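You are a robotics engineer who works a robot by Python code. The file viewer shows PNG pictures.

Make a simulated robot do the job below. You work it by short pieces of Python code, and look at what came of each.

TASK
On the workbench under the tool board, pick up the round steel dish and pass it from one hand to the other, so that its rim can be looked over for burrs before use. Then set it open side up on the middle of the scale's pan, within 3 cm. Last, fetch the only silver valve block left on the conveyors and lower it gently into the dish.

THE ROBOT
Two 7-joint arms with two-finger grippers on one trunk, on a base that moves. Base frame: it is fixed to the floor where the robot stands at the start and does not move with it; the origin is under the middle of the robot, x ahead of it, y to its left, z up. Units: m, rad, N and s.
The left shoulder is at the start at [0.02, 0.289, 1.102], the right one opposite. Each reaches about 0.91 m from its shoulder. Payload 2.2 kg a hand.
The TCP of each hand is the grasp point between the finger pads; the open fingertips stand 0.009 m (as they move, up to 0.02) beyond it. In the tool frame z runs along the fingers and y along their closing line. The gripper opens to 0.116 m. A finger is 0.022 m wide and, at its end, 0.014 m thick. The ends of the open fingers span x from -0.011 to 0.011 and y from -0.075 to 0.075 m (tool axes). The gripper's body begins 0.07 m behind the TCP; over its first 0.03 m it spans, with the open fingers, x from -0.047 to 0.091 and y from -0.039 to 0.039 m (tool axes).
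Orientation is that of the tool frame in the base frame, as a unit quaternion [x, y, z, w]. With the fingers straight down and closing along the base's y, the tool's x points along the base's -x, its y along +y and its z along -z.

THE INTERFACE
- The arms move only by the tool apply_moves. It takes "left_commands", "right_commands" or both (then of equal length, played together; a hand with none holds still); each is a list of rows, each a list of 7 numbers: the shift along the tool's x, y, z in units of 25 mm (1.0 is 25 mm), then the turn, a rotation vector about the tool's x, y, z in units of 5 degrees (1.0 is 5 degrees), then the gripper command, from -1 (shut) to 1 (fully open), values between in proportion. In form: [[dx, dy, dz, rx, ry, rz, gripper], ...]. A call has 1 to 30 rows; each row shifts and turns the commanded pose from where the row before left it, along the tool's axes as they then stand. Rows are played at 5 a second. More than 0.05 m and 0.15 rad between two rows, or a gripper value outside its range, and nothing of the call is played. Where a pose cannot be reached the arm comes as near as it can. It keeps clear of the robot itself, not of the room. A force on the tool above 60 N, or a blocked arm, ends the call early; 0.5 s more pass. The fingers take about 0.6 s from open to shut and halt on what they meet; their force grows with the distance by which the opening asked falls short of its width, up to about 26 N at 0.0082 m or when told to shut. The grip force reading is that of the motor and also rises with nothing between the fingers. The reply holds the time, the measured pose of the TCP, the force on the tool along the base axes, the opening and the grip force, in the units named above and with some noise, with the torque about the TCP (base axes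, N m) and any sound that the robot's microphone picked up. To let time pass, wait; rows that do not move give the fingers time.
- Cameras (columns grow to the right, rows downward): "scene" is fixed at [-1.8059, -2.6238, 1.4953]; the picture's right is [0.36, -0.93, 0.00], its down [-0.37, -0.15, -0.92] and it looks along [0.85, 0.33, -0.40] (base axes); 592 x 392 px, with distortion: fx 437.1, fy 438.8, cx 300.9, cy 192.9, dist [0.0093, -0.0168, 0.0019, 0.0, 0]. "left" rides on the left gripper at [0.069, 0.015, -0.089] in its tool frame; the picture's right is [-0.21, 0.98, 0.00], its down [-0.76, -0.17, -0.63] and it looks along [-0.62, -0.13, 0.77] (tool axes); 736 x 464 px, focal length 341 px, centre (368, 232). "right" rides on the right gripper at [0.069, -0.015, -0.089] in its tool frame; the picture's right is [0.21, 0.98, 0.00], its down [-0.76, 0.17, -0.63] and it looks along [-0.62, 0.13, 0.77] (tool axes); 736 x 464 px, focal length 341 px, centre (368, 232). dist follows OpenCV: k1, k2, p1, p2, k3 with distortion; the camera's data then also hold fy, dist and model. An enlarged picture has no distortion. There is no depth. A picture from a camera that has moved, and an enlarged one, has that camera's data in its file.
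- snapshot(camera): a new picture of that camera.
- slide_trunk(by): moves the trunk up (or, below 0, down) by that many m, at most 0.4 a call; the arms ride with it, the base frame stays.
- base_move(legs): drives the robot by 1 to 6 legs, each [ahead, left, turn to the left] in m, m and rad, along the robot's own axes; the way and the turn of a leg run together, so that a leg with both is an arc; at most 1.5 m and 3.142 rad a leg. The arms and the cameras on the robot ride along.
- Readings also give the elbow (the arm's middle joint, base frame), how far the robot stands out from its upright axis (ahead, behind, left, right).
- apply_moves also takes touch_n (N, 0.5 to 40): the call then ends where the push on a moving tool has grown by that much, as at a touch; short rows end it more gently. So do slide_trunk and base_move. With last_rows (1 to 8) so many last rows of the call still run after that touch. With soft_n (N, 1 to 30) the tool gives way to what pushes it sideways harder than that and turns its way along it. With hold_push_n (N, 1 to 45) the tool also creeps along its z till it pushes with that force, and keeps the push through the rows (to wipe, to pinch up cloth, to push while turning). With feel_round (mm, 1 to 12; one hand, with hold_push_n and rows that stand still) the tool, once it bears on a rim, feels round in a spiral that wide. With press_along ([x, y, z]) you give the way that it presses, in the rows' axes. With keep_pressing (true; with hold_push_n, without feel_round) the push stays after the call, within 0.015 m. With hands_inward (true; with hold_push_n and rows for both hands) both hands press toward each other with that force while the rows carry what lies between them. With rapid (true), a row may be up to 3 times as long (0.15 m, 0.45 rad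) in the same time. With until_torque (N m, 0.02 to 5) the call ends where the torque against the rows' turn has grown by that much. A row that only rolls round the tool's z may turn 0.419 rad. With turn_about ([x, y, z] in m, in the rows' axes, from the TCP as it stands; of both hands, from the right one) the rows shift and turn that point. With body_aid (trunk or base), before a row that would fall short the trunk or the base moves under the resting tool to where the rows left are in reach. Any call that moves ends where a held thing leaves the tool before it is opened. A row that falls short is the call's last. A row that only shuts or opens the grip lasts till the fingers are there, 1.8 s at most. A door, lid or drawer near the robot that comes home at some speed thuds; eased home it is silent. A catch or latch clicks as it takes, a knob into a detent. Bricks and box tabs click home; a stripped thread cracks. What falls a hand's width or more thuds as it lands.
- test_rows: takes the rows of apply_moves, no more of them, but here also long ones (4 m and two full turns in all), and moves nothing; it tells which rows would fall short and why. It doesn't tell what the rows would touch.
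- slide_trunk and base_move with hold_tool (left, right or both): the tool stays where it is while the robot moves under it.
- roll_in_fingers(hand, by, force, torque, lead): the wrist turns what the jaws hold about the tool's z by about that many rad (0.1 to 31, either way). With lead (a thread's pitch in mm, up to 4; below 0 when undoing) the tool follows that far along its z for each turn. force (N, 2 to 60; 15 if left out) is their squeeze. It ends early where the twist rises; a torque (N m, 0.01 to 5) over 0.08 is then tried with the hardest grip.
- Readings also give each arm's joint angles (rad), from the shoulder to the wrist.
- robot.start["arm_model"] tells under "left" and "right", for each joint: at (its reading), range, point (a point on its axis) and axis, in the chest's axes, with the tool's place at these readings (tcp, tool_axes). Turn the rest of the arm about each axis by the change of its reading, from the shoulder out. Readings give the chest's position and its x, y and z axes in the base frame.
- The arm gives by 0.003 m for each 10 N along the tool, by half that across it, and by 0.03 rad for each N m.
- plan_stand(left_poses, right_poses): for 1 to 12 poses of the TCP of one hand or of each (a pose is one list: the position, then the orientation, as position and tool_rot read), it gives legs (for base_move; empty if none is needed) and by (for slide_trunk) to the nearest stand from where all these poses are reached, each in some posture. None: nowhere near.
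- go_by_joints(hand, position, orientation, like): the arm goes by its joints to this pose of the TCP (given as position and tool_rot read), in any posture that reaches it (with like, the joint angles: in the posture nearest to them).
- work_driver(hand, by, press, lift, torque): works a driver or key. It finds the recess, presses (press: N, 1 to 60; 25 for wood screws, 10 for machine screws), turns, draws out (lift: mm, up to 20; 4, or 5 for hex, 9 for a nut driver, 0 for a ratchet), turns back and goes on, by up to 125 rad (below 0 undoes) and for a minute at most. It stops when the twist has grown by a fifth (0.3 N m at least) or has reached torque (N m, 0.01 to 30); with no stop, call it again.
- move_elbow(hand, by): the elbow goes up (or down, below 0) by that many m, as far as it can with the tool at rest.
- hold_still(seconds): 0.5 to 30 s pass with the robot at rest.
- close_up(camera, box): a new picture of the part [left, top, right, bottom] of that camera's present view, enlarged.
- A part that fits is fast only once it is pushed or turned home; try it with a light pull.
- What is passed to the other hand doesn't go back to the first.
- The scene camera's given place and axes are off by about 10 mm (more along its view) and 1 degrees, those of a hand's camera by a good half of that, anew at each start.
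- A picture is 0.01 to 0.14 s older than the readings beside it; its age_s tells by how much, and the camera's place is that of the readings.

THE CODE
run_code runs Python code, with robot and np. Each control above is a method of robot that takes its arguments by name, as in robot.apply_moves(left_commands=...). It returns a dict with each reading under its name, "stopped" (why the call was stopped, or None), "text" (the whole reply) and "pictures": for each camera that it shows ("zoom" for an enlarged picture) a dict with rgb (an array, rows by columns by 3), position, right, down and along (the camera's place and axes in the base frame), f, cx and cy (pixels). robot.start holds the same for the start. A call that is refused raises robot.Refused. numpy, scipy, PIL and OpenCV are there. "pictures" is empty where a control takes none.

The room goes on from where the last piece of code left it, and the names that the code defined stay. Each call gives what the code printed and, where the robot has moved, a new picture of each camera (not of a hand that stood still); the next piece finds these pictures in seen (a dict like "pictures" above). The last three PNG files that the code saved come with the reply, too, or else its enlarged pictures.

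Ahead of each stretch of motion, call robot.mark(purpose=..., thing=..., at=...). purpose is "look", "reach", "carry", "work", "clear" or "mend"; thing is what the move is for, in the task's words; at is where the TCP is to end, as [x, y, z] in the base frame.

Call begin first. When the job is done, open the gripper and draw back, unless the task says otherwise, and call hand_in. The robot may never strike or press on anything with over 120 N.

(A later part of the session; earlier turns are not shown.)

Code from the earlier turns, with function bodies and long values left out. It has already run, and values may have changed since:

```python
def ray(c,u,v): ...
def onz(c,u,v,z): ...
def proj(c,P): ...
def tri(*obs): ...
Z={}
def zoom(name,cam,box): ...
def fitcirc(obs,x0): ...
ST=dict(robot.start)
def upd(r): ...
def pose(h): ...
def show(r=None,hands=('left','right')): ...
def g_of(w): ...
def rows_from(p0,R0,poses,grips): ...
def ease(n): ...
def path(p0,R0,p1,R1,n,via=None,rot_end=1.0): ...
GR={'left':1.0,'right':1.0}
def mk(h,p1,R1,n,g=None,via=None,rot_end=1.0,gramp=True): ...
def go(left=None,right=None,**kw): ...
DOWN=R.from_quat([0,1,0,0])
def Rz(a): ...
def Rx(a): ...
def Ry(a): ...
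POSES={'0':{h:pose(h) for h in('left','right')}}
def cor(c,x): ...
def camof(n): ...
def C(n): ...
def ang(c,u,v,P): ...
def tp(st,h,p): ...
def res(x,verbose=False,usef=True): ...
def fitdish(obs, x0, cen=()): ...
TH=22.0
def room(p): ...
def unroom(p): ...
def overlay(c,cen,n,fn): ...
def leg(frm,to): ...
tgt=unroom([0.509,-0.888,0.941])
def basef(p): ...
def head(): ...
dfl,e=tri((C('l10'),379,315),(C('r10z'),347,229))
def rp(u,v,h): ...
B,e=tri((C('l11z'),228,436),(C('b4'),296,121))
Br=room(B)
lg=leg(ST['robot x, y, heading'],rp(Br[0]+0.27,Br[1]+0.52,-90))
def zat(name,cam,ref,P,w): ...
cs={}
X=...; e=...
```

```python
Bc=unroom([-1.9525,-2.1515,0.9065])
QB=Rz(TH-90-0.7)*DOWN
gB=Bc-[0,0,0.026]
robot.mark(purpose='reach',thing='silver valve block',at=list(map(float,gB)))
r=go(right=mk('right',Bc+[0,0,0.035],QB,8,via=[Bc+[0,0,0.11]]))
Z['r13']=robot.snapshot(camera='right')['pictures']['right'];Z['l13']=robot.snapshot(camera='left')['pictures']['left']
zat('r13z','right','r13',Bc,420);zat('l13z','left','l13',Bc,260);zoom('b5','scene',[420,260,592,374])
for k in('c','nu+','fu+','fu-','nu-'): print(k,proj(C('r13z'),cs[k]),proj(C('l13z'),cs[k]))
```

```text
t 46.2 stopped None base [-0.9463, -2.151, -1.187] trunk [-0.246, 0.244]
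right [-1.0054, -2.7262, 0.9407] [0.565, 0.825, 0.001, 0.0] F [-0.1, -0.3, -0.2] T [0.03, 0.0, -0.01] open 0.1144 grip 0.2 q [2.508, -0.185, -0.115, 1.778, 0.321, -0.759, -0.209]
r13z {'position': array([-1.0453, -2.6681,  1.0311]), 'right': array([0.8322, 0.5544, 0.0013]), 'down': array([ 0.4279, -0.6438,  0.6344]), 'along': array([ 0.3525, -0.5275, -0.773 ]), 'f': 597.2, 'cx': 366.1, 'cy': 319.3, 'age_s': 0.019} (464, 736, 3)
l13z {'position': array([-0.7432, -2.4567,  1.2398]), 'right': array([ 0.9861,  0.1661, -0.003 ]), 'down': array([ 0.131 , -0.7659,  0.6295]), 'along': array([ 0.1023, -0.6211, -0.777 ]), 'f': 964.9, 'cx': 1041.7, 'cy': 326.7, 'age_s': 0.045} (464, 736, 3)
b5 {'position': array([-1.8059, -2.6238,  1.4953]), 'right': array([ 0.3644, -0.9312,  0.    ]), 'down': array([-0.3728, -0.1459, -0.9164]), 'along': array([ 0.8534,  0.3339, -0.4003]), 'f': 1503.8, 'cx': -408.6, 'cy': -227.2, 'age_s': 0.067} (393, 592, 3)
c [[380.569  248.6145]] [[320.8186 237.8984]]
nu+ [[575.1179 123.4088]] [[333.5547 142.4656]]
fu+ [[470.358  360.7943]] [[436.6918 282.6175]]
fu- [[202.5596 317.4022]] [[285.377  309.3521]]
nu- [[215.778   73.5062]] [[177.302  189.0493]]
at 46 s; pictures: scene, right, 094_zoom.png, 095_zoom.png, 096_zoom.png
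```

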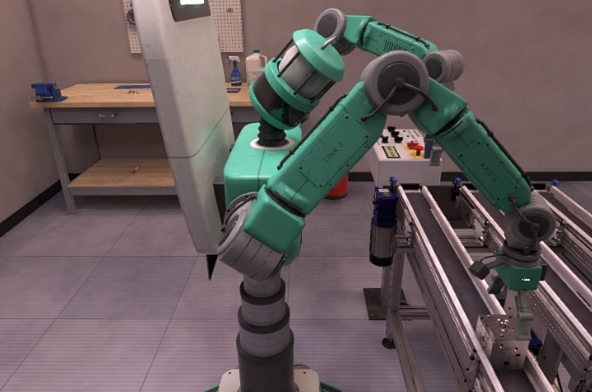

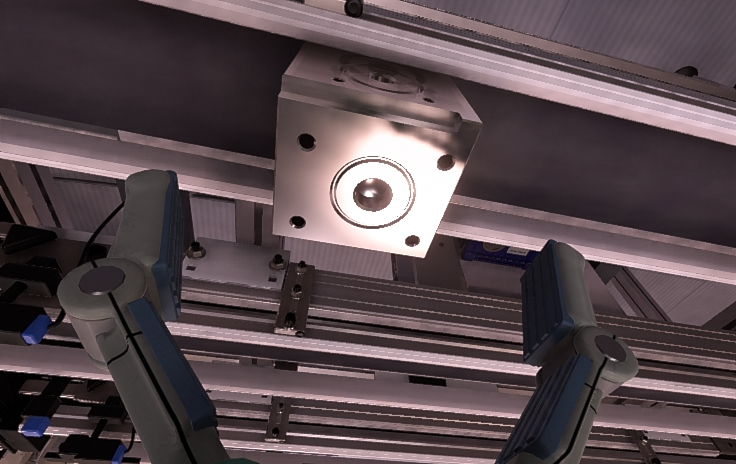

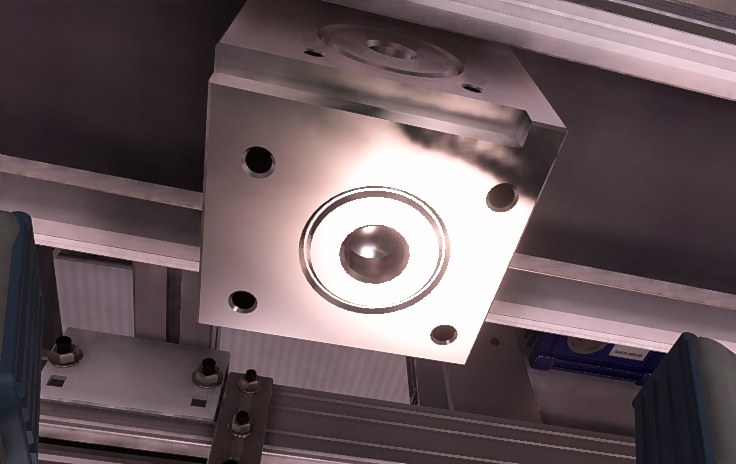

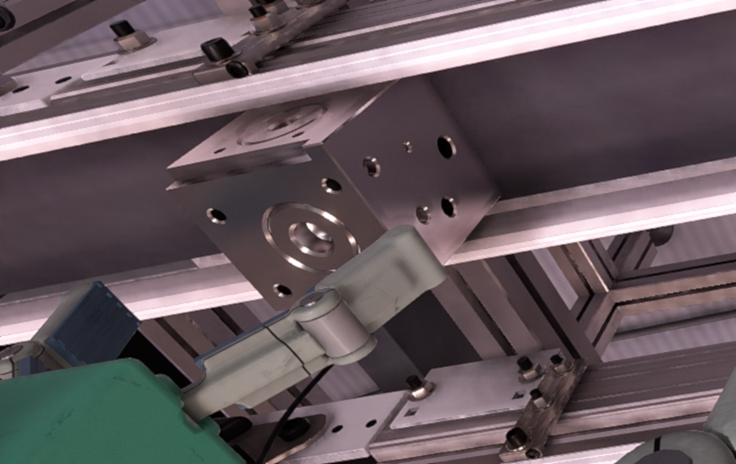

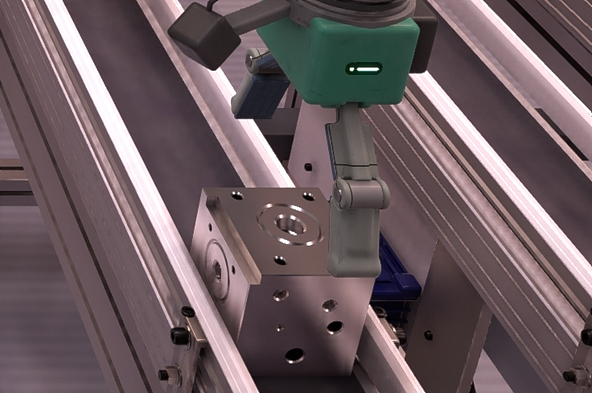

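```python
ds=[]
for k,a,b in [('c',(375,252),(311,237)),('nu+',(567,130),(324,142)),('nu-',(209,82),(166,188)),('h1',(259,162),(216,215)),('h2',(502,197),(331,185)),('h4',(243,302),(282,291))]:
    X,e=tri((C('r13z'),*a),(C('l13z'),*b));ds.append(X-cs[k]);print(k,room(X-cs[k]),e)
Bc=Bc+np.mean(ds,0);gB=Bc-[0,0,0.026]
robot.mark(purpose='reach',thing='silver valve block',at=list(map(float,gB)))
r=go(right=mk('right',gB,QB,5))
if r['stopped'] is None:
    r=go(right=[[0,0,0,0,0,0,-1]]*3)
zoom('b6','scene',[420,260,592,374]);zat('l14z','left','l13',Bc,260)
POSES['14']={h:pose(h) for h in('left','right')}
```

```text
c [-0.0015  0.0015  0.0027] [0.0009, 0.0009]
nu+ [-0.0021  0.0003  0.0019] [0.0013, 0.0013]
nu- [-0.0005  0.001   0.0036] [0.0015, 0.0015]
h1 [-0.0005  0.0011  0.0036] [0.0011, 0.0011]
h2 [-0.0021  0.0005  0.0023] [0.0011, 0.0011]
h4 [-0.0006  0.0017  0.0039] [0.0003, 0.0003]
t 47.6 stopped None base [-0.9463, -2.151, -1.187] trunk [-0.246, 0.244]
right [-1.0056, -2.7266, 0.8848] [0.565, 0.825, 0.0, 0.001] F [-0.2, 0.2, -1.2] T [-0.01, -0.01, -0.02] open 0.1144 grip 0.2 q [2.396, -0.187, -0.115, 1.785, 0.365, -0.646, -0.243]
t 49.1 stopped None base [-0.9464, -2.151, -1.187] trunk [-0.246, 0.244]
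right [-1.0071, -2.7271, 0.8834] [0.564, 0.826, -0.001, 0.0] F [-1.4, -0.1, 0.2] T [-0.35, 0.0, 0.01] open 0.0776 grip 23.7 q [2.395, -0.188, -0.117, 1.784, 0.361, -0.646, -0.241]
b6 {'position': array([-1.8059, -2.6238,  1.4953]), 'right': array([ 0.3644, -0.9312,  0.    ]), 'down': array([-0.3728, -0.1459, -0.9164]), 'along': array([ 0.8534,  0.3339, -0.4003]), 'f': 1503.8, 'cx': -408.6, 'cy': -227.2, 'age_s': 0.084} (393, 592, 3)
l14z {'position': array([-0.7437, -2.457 ,  1.2398]), 'right': array([ 0.9861,  0.1661, -0.0026]), 'down': array([ 0.1308, -0.7661,  0.6293]), 'along': array([ 0.1026, -0.6209, -0.7772]), 'f': 964.9, 'cx': 1041.7, 'cy': 324.1, 'age_s': 0.029} (464, 736, 3)
at 49 s; pictures: scene, right, 100_zoom.png, 101_zoom.png
```

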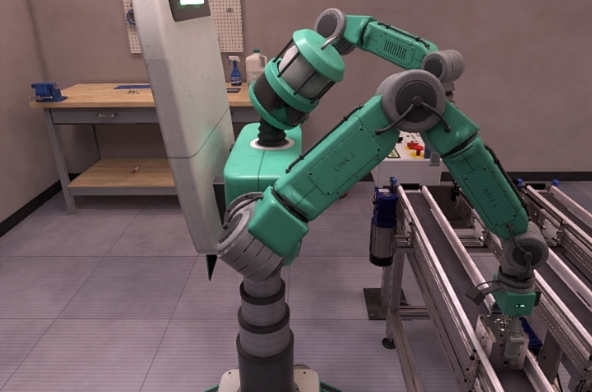

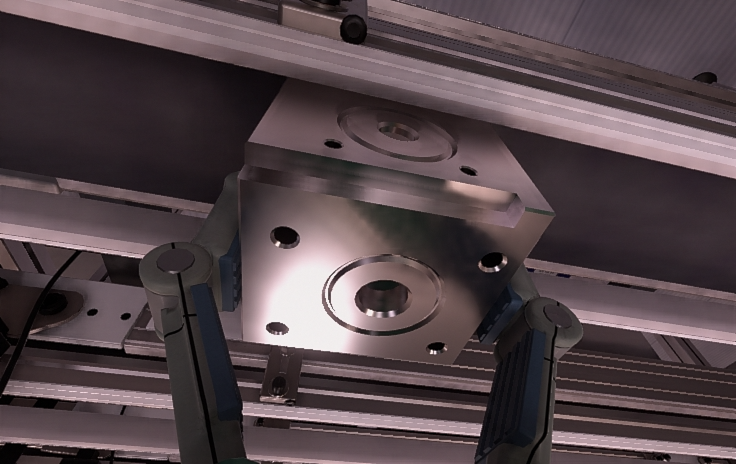

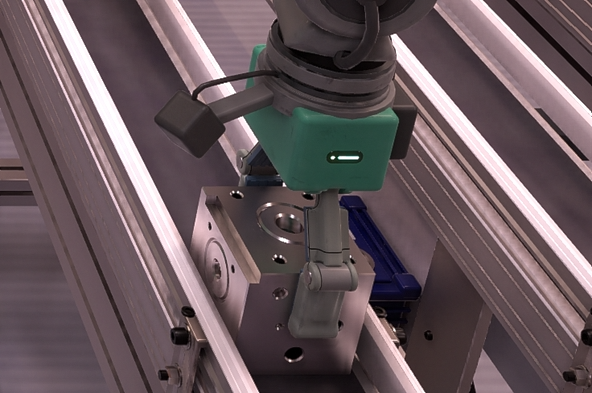

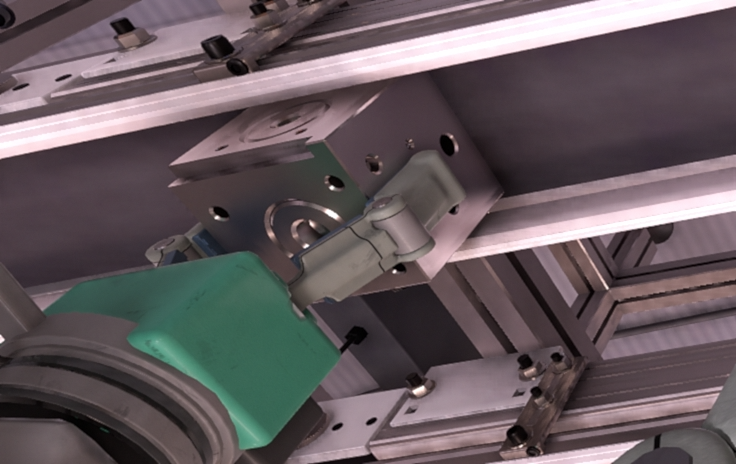

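```python
Z['r14']=seen['right']
pR,QR=pose('right')
robot.mark(purpose='carry',thing='silver valve block',at=[float(dfl[0]),float(dfl[1]),0.962])
r=go(right=mk('right',pR+[0,0,0.025],QR,4))
print(r['text'])
zoom('b7','scene',[420,260,592,374])
```

```text
t 50.5 stopped None base [-0.9463, -2.151, -1.187] trunk [-0.246, 0.244]
right [-1.0055, -2.7266, 0.907] [0.564, 0.826, 0.0, 0.0] F [-0.9, 0.8, -9.9] T [-0.06, 0.0, -0.01] open 0.0755 grip 25.7 q [2.447, -0.192, -0.12, 1.784, 0.351, -0.7, -0.232]
t: 50.5
left_position: [-0.7316, -2.5273, 1.1504]
left_tool_rot: [0.56, 0.829, 0.001, -0.003]
left_contact_force: [0.5, -0.2, 0.2]
left_wrist_torque: [-0.01, 0.06, -0.03]
left_opening: 0.0386
left_grip_force: 0.0
left_joint angles: [2.676, 0.115, 0.838, 1.604, -0.428, -1.312, 0.874]
left_elbow: [-0.5873, -2.2229, 1.4184]
right_position: [-1.0055, -2.7266, 0.907]
right_tool_rot: [0.564, 0.826, 0.0, 0.0]
right_contact_force: [-0.9, 0.8, -9.9]
right_wrist_torque: [-0.06, 0.0, -0.01]
right_opening: 0.0755
right_grip_force: 25.7
right_joint angles: [2.447, -0.192, -0.12, 1.784, 0.351, -0.7, -0.232]
right_elbow: [-1.051, -2.4882, 1.3578]
right joints allow a turn about the tool's z of: [0.524, -3.84]
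trunk travel left (down, up): [-0.246, 0.244]
robot x, y, heading: [-0.9463, -2.151, -1.187]
stands out: [0.568, 0.311, 0.378, 0.357]
chest position: [-0.9445, -2.1555, 1.1003]
chest axes: [[0.3724, -0.9281, -0.005], [0.9281, 0.3724, 0.0011], [0.0009, -0.0051, 1.0]]
b7 {'position': array([-1.8059, -2.6238,  1.4953]), 'right': array([ 0.3644, -0.9312,  0.    ]), 'down': array([-0.3728, -0.1459, -0.9164]), 'along': array([ 0.8534,  0.3339, -0.4003]), 'f': 1503.8, 'cx': -408.6, 'cy': -227.2, 'age_s': 0.084} (393, 592, 3)
at 51 s; pictures: scene, right, 104_zoom.png
```

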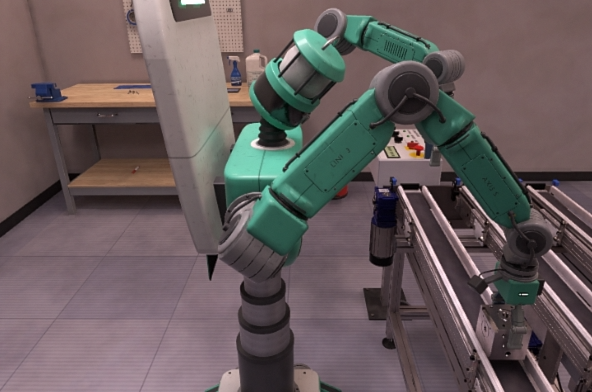

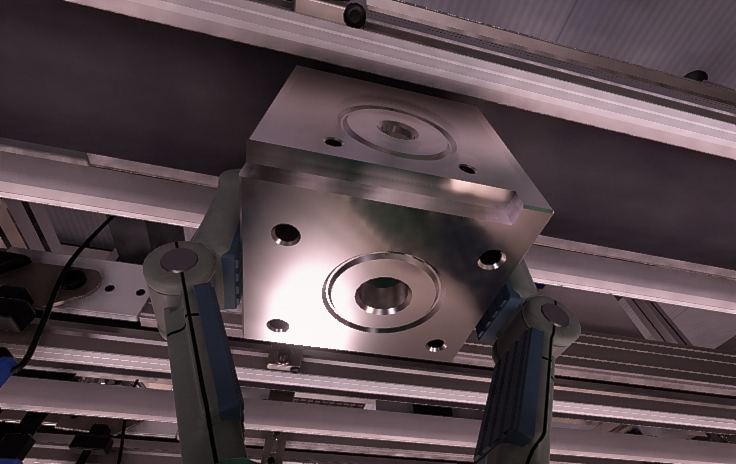

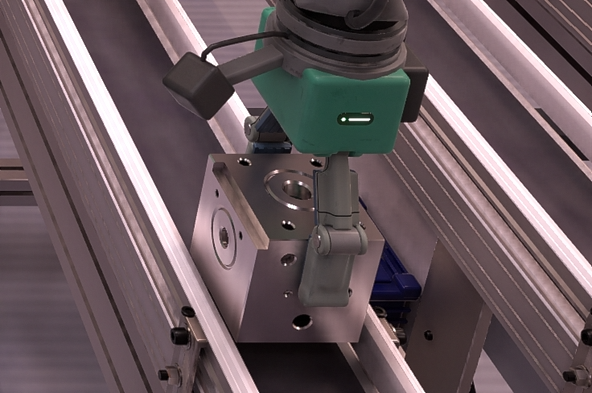

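```python
pR,QR=pose('right')
car=basef([0.55,-0.25,1.05])
r=go(right=mk('right',car,Rz(head())*DOWN,7,via=[pR+[0,0,0.10]]))
if r['stopped'] is None and ST['right_opening']>0.07:
    dr=room(dfl)
    w=[ST['robot x, y, heading'],rp(-1.0,-1.12,-60),rp(dr[0]-0.56,dr[1]+0.25,0)]
    legs=[leg(a,b) for a,b in zip(w[:-1],w[1:])];print(legs)
    r=upd(robot.base_move(legs=legs));show()
    Z['r15']=robot.snapshot(camera='right')['pictures']['right'];Z['l15']=robot.snapshot(camera='left')['pictures']['left']
    zat('l15z','left','l15',dfl+[0,0,0.05],330);zoom('ss15','scene',[140,50,239,115])
```

```text
t 52.3 stopped None base [-0.9464, -2.1509, -1.187] trunk [-0.246, 0.244]
right [-0.9731, -2.7558, 1.0511] [0.56, 0.828, -0.001, 0.001] F [-0.4, -0.2, -10.1] T [-0.03, -0.01, -0.01] open 0.0755 grip 25.3 q [2.59, -0.19, -0.106, 1.52, 0.244, -1.086, -0.105]
[[-0.3290276408256035, 0.8035951011077368, 0.5237748842421548], [0.6113821415182681, 0.9319244285683663, 1.0471975511965979]]
t 62.4 stopped None base [0.2044, -0.6222, 0.374] trunk [-0.245, 0.245]
left [0.5835, -0.4107, 1.1502] [-0.185, 0.983, -0.002, -0.003] F [0.6, -0.2, -0.1] T [-0.02, 0.03, 0.0] open 0.0386 grip 0.0 q [2.677, 0.115, 0.838, 1.604, -0.428, -1.312, 0.874]
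right [0.8098, -0.6554, 1.052] [-0.185, 0.983, 0.0, 0.001] F [0.7, -0.3, -10.6] T [0.04, 0.01, -0.03] open 0.0755 grip 25.7 q [2.592, -0.19, -0.106, 1.524, 0.244, -1.082, -0.106]
cut short: leg 2
l15z {'position': array([ 0.515 , -0.4203,  1.2381]), 'right': array([-0.157 ,  0.9876, -0.0019]), 'down': array([0.768 , 0.1233, 0.6284]), 'along': array([ 0.6209,  0.0972, -0.7779]), 'f': 760.0, 'cx': 820.5, 'cy': 183.1, 'age_s': 0.044} (464, 736, 3)
ss15 {'position': array([-1.8059, -2.6238,  1.4953]), 'right': array([ 0.3644, -0.9312,  0.    ]), 'down': array([-0.3728, -0.1459, -0.9164]), 'along': array([ 0.8534,  0.3339, -0.4003]), 'f': 2613.2, 'cx': 961.8, 'cy': 854.5, 'age_s': 0.1} (393, 592, 3)
at 62 s; pictures: scene, right, left, 110_zoom.png, 111_zoom.png
```

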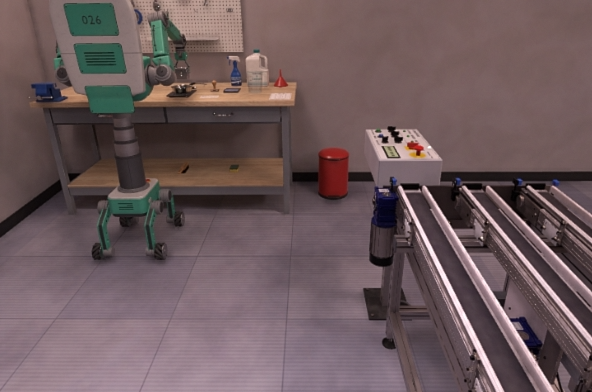

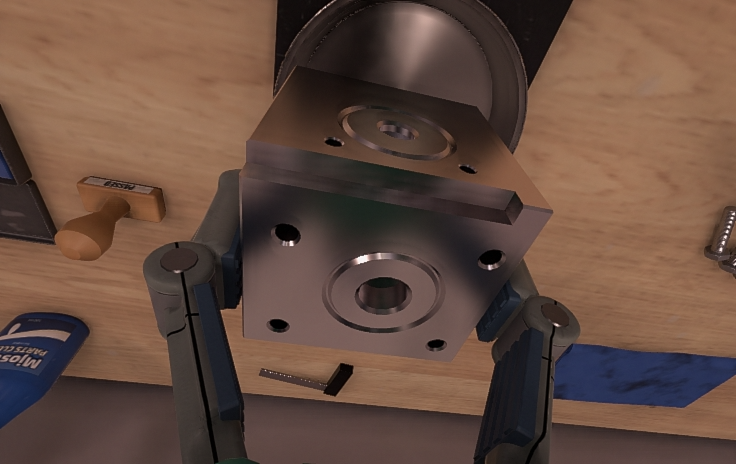

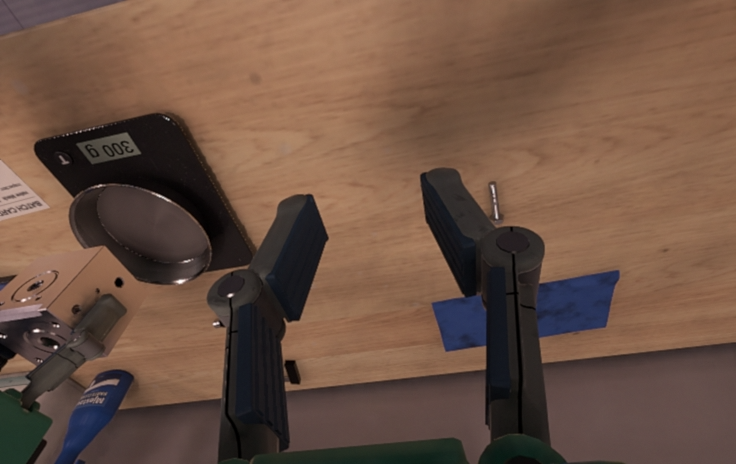

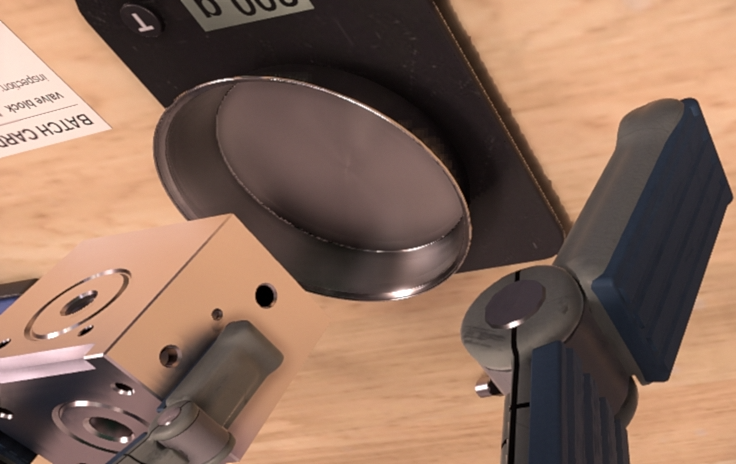

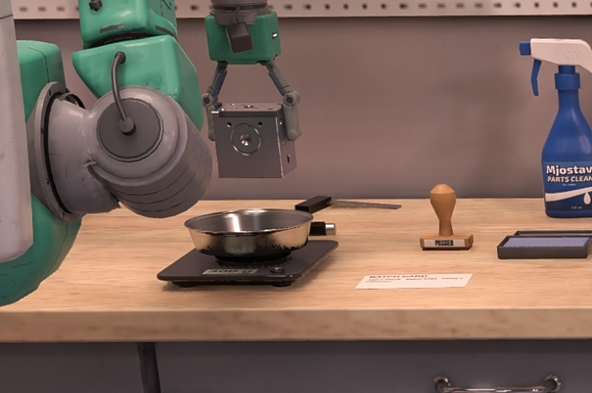

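```python
print(ST['text']);print(w[-1])
rimA=[(153,150),(165,110),(200,85),(260,76),(330,92),(395,124),(445,168),(470,225),(458,268),(420,294),(370,300),(320,295),(187,217),(163,185)]
flA=[(216,130),(224,98),(232,175),(275,215),(330,242),(390,251),(440,238)]
rimB=[(276,85),(290,45),(330,2),(480,2),(515,42),(528,95),(520,138)]
cD,nD,e=fitdish([(C('l15z'),rimA,'r'),(C('l15z'),flA,'f'),(C('r15'),rimB,'r')],[*tgt,0,0],[(C('l15z'),347,170)]);print(cD,nD,e,dfl)
P={}
for k,a,b in [('top nu+',(553,211),(103,355)),('bot nu+',(477,106),(233,214)),('h2',(491,260),(123,388)),('c',(383,295),(110,429)),('side c',(398,130),(80,302))]:
    X,e=tri((C('r15'),*a),(C('l15z'),*b));P[k]=X;print(k,X,pose('right')[1].inv().apply(X-pose('right')[0]),e)
zt=P['c'][2]
cor_=np.array([onz(C('r15'),*p,zt) for p in[(553,211),(454,362),(244,336),(241,176)]]);print(pose('right')[1].inv().apply(cor_-pose('right')[0]))
cb=np.array([onz(C('r15'),*p,P['bot nu+'][2]) for p in[(477,106),(297,66)]]);print(pose('right')[1].inv().apply(cb-pose('right')[0]))
```

```text
t: 62.4
left_position: [0.5835, -0.4107, 1.1502]
left_tool_rot: [-0.185, 0.983, -0.002, -0.003]
left_contact_force: [0.6, -0.2, -0.1]
left_wrist_torque: [-0.02, 0.03, 0.0]
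left_opening: 0.0386
left_grip_force: 0.0
left_joint angles: [2.677, 0.115, 0.838, 1.604, -0.428, -1.312, 0.874]
left_elbow: [0.2796, -0.26, 1.4189]
right_position: [0.8098, -0.6554, 1.052]
right_tool_rot: [-0.185, 0.983, 0.0, 0.001]
right_contact_force: [0.7, -0.3, -10.6]
right_wrist_torque: [0.04, 0.01, -0.03]
right_opening: 0.0755
right_grip_force: 25.7
right_joint angles: [2.592, -0.19, -0.106, 1.524, 0.244, -1.082, -0.106]
right_elbow: [0.5034, -0.7459, 1.3916]
trunk travel left (down, up): [-0.245, 0.245]
robot x, y, heading: [0.2044, -0.6222, 0.374]
stands out: [0.598, 0.298, 0.378, 0.357]
chest position: [0.2104, -0.6229, 1.101]
chest axes: [[0.9311, 0.3647, -0.0052], [-0.3647, 0.9311, 0.0012], [0.0052, 0.0008, 1.0]]
cut short: leg 2
[np.float64(0.19437394887568174), np.float64(-0.6130439021955473), np.float64(0.3839724354387525)]
[ 0.8076 -0.6341  0.9405] [-0.0001 -0.0039  1.    ] 0.9773201373074387 [ 0.8072 -0.6351  0.9135]
top nu+ [ 0.7645 -0.6322  1.0708] [ 0.0337  0.0381 -0.0189] [0.0004, 0.0004]
bot nu+ [ 0.7645 -0.6316  0.9966] [0.0336 0.0387 0.0553] [0.0006, 0.0006]
h2 [ 0.7841 -0.6329  1.0709] [ 0.0158  0.0303 -0.019 ] [0.0, 0.0]
c [ 0.8128 -0.6485  1.0706] [-0.0053  0.0053 -0.0185] [0.0003, 0.0003]
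side c [ 0.7779 -0.6663  1.0397] [0.0337 0.0014 0.0123] [0.0001, 0.0001]
[[ 0.034   0.0381 -0.0186]
 [-0.0359  0.0402 -0.0185]
 [-0.035  -0.0355 -0.0185]
 [ 0.0277 -0.0358 -0.0186]]
[[ 0.0342  0.0385  0.0553]
 [ 0.0335 -0.0351  0.0553]]
at 62 s; pictures: none, as the robot has not moved
```

```python
pR,QR=pose('right')
Qe=Rz(head())*DOWN
pe=np.array([0.8074,-0.6345,0.9125])-Qe.apply([-0.0007,0.0015,0.0553])
robot.mark(purpose='carry',thing='silver valve block',at=list(map(float,pe)))
r=go(right=mk('right',pe+[0,0,0.011],Qe,8,via=[pe+[0,0,0.06]]))
p0,Q0=pose('right');print(pe)
if r['stopped'] is None:
    ps=[(np.array([pe[0],pe[1],p0[2]-0.0018*(i+1)]),Q0) for i in range(11)]
    r=go(right=rows_from(p0,Q0,ps,[-1]*11),touch_n=7)
zoom('l16','left','0 70 330 278'.split() and [0,90,330,298]);zoom('ss16','scene',[140,50,239,115])
```

```text
t 64.3 stopped None base [0.2043, -0.622, 0.374] trunk [-0.245, 0.245]
right [0.8073, -0.6367, 0.9767] [-0.185, 0.983, 0.0, 0.001] F [-0.4, 0.0, -9.9] T [0.01, -0.04, -0.01] open 0.0755 grip 25.3 q [2.485, -0.215, -0.073, 1.569, 0.267, -0.925, -0.087]
[ 0.8073 -0.6362  0.9678]
t 66.8 stopped stopped in row 10 (right hand): the force on the tool changed by as much as was asked; the commanded pose now lies on the row's line, as far along as the tool got base [0.2042, -0.622, 0.374] trunk [-0.245, 0.245]
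right [0.8059, -0.6366, 0.9661] [-0.185, 0.983, -0.001, 0.002] F [1.1, 0.8, -8.3] T [-0.06, -0.01, 0.01] open 0.0778 grip 22.9 q [2.466, -0.215, -0.072, 1.574, 0.267, -0.902, -0.086]
l16 {'position': array([ 0.5135, -0.4211,  1.2372]), 'right': array([-0.1577,  0.9875, -0.0015]), 'down': array([0.767 , 0.1234, 0.6296]), 'along': array([ 0.6219,  0.0982, -0.7769]), 'f': 760.2, 'cx': 820.8, 'cy': 316.8, 'age_s': 0.045} (464, 736, 3)
ss16 {'position': array([-1.8059, -2.6238,  1.4953]), 'right': array([ 0.3644, -0.9312,  0.    ]), 'down': array([-0.3728, -0.1459, -0.9164]), 'along': array([ 0.8534,  0.3339, -0.4003]), 'f': 2613.2, 'cx': 961.8, 'cy': 854.5, 'age_s': 0.101} (393, 592, 3)
at 67 s; pictures: scene, right, 115_zoom.png, 116_zoom.png
```

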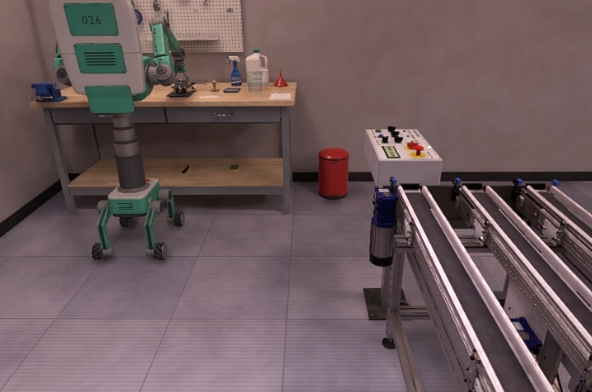

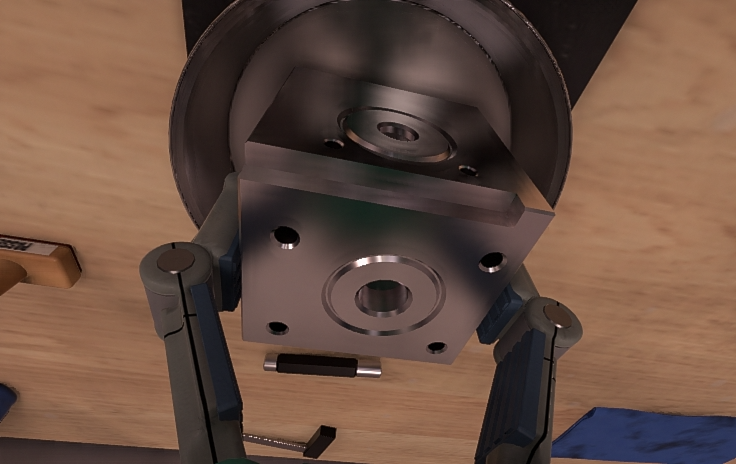

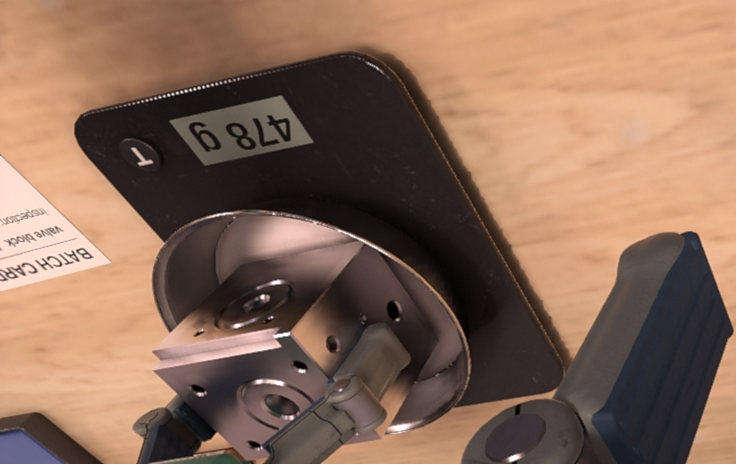

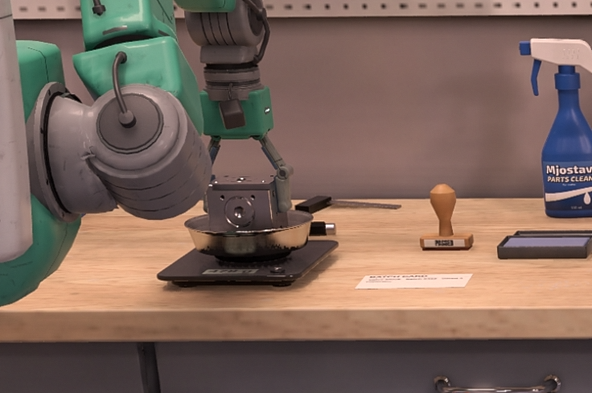

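```python
pR,QR=pose('right')
fin=basef([0.47,-0.25,1.12])
robot.mark(purpose='clear',thing='silver valve block',at=list(map(float,fin)))
a=[[0,0,0.04,0,0,0,g_of(0.074)],[0,0,0.04,0,0,0,g_of(0.084)],[0,0,0,0,0,0,g_of(0.1)],[0,0,0,0,0,0,1],[0,0,0,0,0,0,1]]
GR['right']=1
a+=mk('right',fin,QR,8,via=[pR+[0,0,0.08],pR+[0,0,0.14]])
r=go(right=a);print(r['text'])
Z['r17']=robot.snapshot(camera='right')['pictures']['right']
zoom('l17','left',[0,90,330,298]);zoom('ss17','scene',[140,50,239,115]);zat('r17z','right','r17',dfl,400)
```

```text
t 70.8 stopped None base [0.2042, -0.622, 0.374] trunk [-0.245, 0.245]
right [0.7334, -0.6822, 1.1183] [-0.185, 0.983, -0.001, 0.002] F [0.4, 1.0, 0.4] T [0.0, 0.02, 0.03] open 0.1144 grip 0.1 q [2.862, -0.201, -0.075, 1.728, 0.232, -1.148, -0.112]
t: 70.8
left_position: [0.5826, -0.4112, 1.1494]
left_tool_rot: [-0.185, 0.983, -0.002, -0.003]
left_contact_force: [1.0, 0.3, 0.2]
left_wrist_torque: [0.0, -0.02, -0.01]
left_opening: 0.0386
left_grip_force: 0.0
left_joint angles: [2.674, 0.113, 0.838, 1.6, -0.428, -1.314, 0.873]
left_elbow: [0.2793, -0.2635, 1.4178]
right_position: [0.7334, -0.6822, 1.1183]
right_tool_rot: [-0.185, 0.983, -0.001, 0.002]
right_contact_force: [0.4, 1.0, 0.4]
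right_wrist_torque: [0.0, 0.02, 0.03]
right_opening: 0.1144
right_grip_force: 0.1
right_joint angles: [2.862, -0.201, -0.075, 1.728, 0.232, -1.148, -0.112]
right_elbow: [0.423, -0.7709, 1.4362]
right joints allow a turn about the tool's z of: [0.698, -3.84]
trunk travel left (down, up): [-0.245, 0.245]
robot x, y, heading: [0.2042, -0.622, 0.374]
stands out: [0.519, 0.299, 0.379, 0.356]
chest position: [0.2072, -0.6224, 1.1015]
chest axes: [[0.9312, 0.3645, -0.0037], [-0.3645, 0.9312, 0.0003], [0.0036, 0.0011, 1.0]]
l17 {'position': array([ 0.5131, -0.4207,  1.2373]), 'right': array([-0.1577,  0.9875, -0.0018]), 'down': array([0.7668, 0.1236, 0.6298]), 'along': array([ 0.6222,  0.0979, -0.7768]), 'f': 760.2, 'cx': 820.8, 'cy': 316.8, 'age_s': 0.029} (464, 736, 3)
ss17 {'position': array([-1.8059, -2.6238,  1.4953]), 'right': array([ 0.3644, -0.9312,  0.    ]), 'down': array([-0.3728, -0.1459, -0.9164]), 'along': array([ 0.8534,  0.3339, -0.4003]), 'f': 2613.2, 'cx': 961.8, 'cy': 854.5, 'age_s': 0.085} (393, 592, 3)
r17z {'position': array([ 0.6751, -0.7214,  1.209 ]), 'right': array([-0.5549,  0.8319, -0.002 ]), 'down': array([0.643 , 0.4304, 0.6334]), 'along': array([ 0.5279,  0.3502, -0.7737]), 'f': 627.2, 'cx': 375.4, 'cy': 348.7, 'age_s': 0.037} (464, 736, 3)
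at 71 s; pictures: scene, right, 120_zoom.png, 121_zoom.png, 122_zoom.png
```

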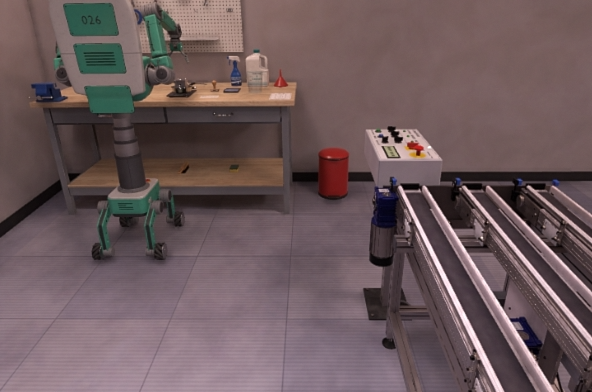

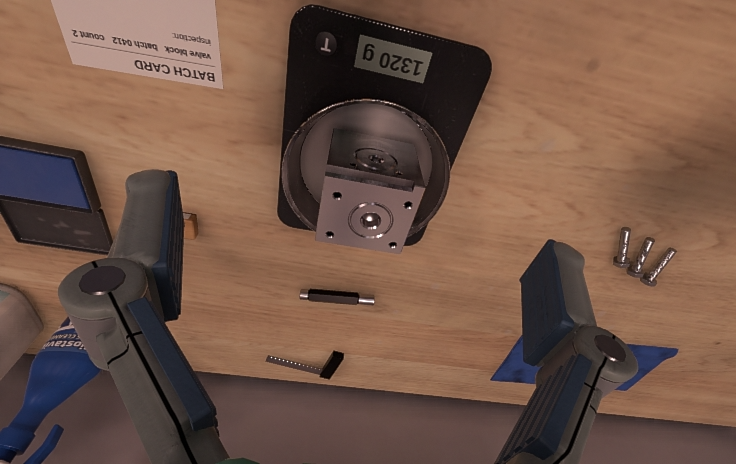

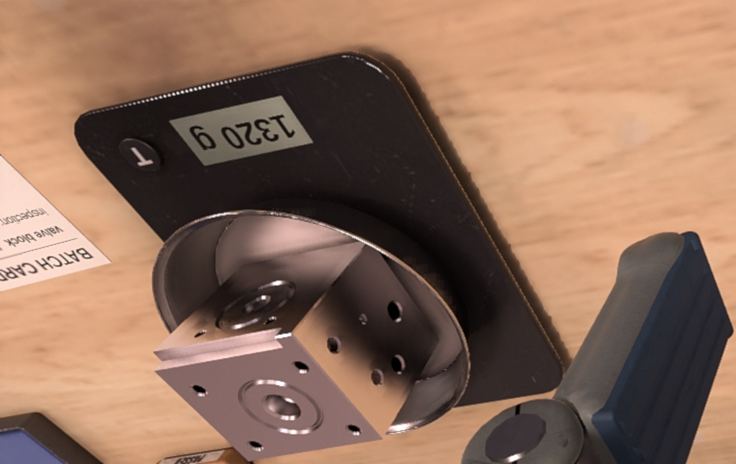

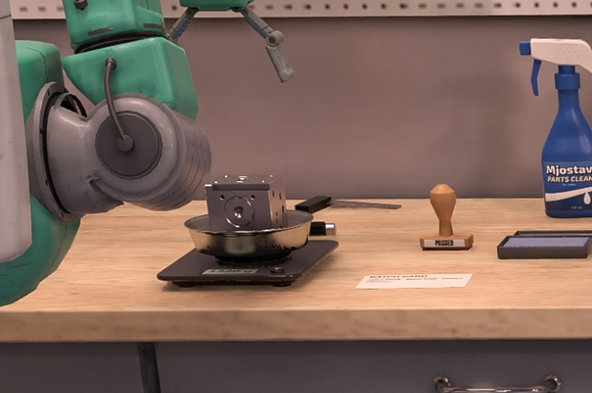

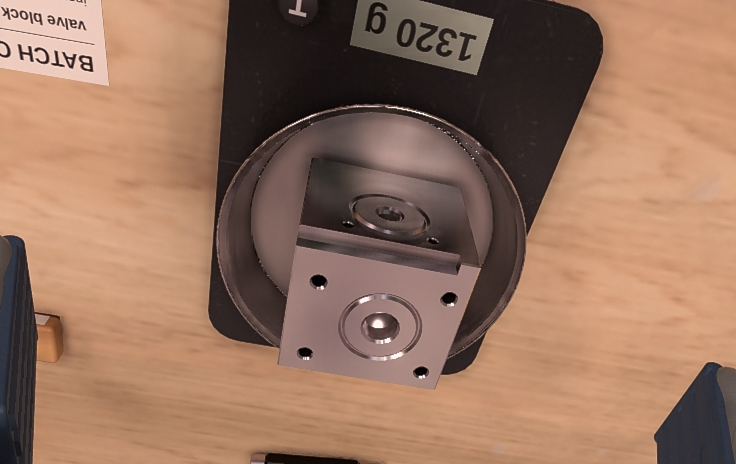

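```python
rimA=[(153,285),(165,245),(200,220),(260,210),(330,225),(395,256),(445,301),(469,360),(455,404),(415,429)]
rimB=[(217,250),(235,178),(290,123),(370,104),(450,124),(505,175),(527,245),(510,308),(470,347),(240,313)]
cD,nD,e=fitdish([(C('l17'),rimA,'r'),(C('r17z'),rimB,'r')],[*tgt,0,0]);print(room(cD),nD,e)
ed={k:room(onz(C('r17'),*p,0.901)) for k,p in dict(front=(400,28),right=(284,100),left=(470,120),back=(305,230)).items()};print(ed)
mid=np.array([(ed['front'][0]+ed['back'][0])/2,(ed['left'][1]+ed['right'][1])/2]);print('offset',room(cD)[:2]-mid)
```

```text
[ 0.5107 -0.8891  0.9412] [-0.0043 -0.004   1.    ] 1.7020978771671786
{'front': array([ 0.3923, -0.887 ,  0.901 ]), 'right': array([ 0.4659, -0.9717,  0.901 ]), 'left': array([ 0.4492, -0.8055,  0.901 ]), 'back': array([ 0.6081, -0.9402,  0.901 ])}
offset [ 0.0105 -0.0006]
at 71 s; pictures: none, as the robot has not moved
```

Request:
hand_in()

```text
Handed in.
```

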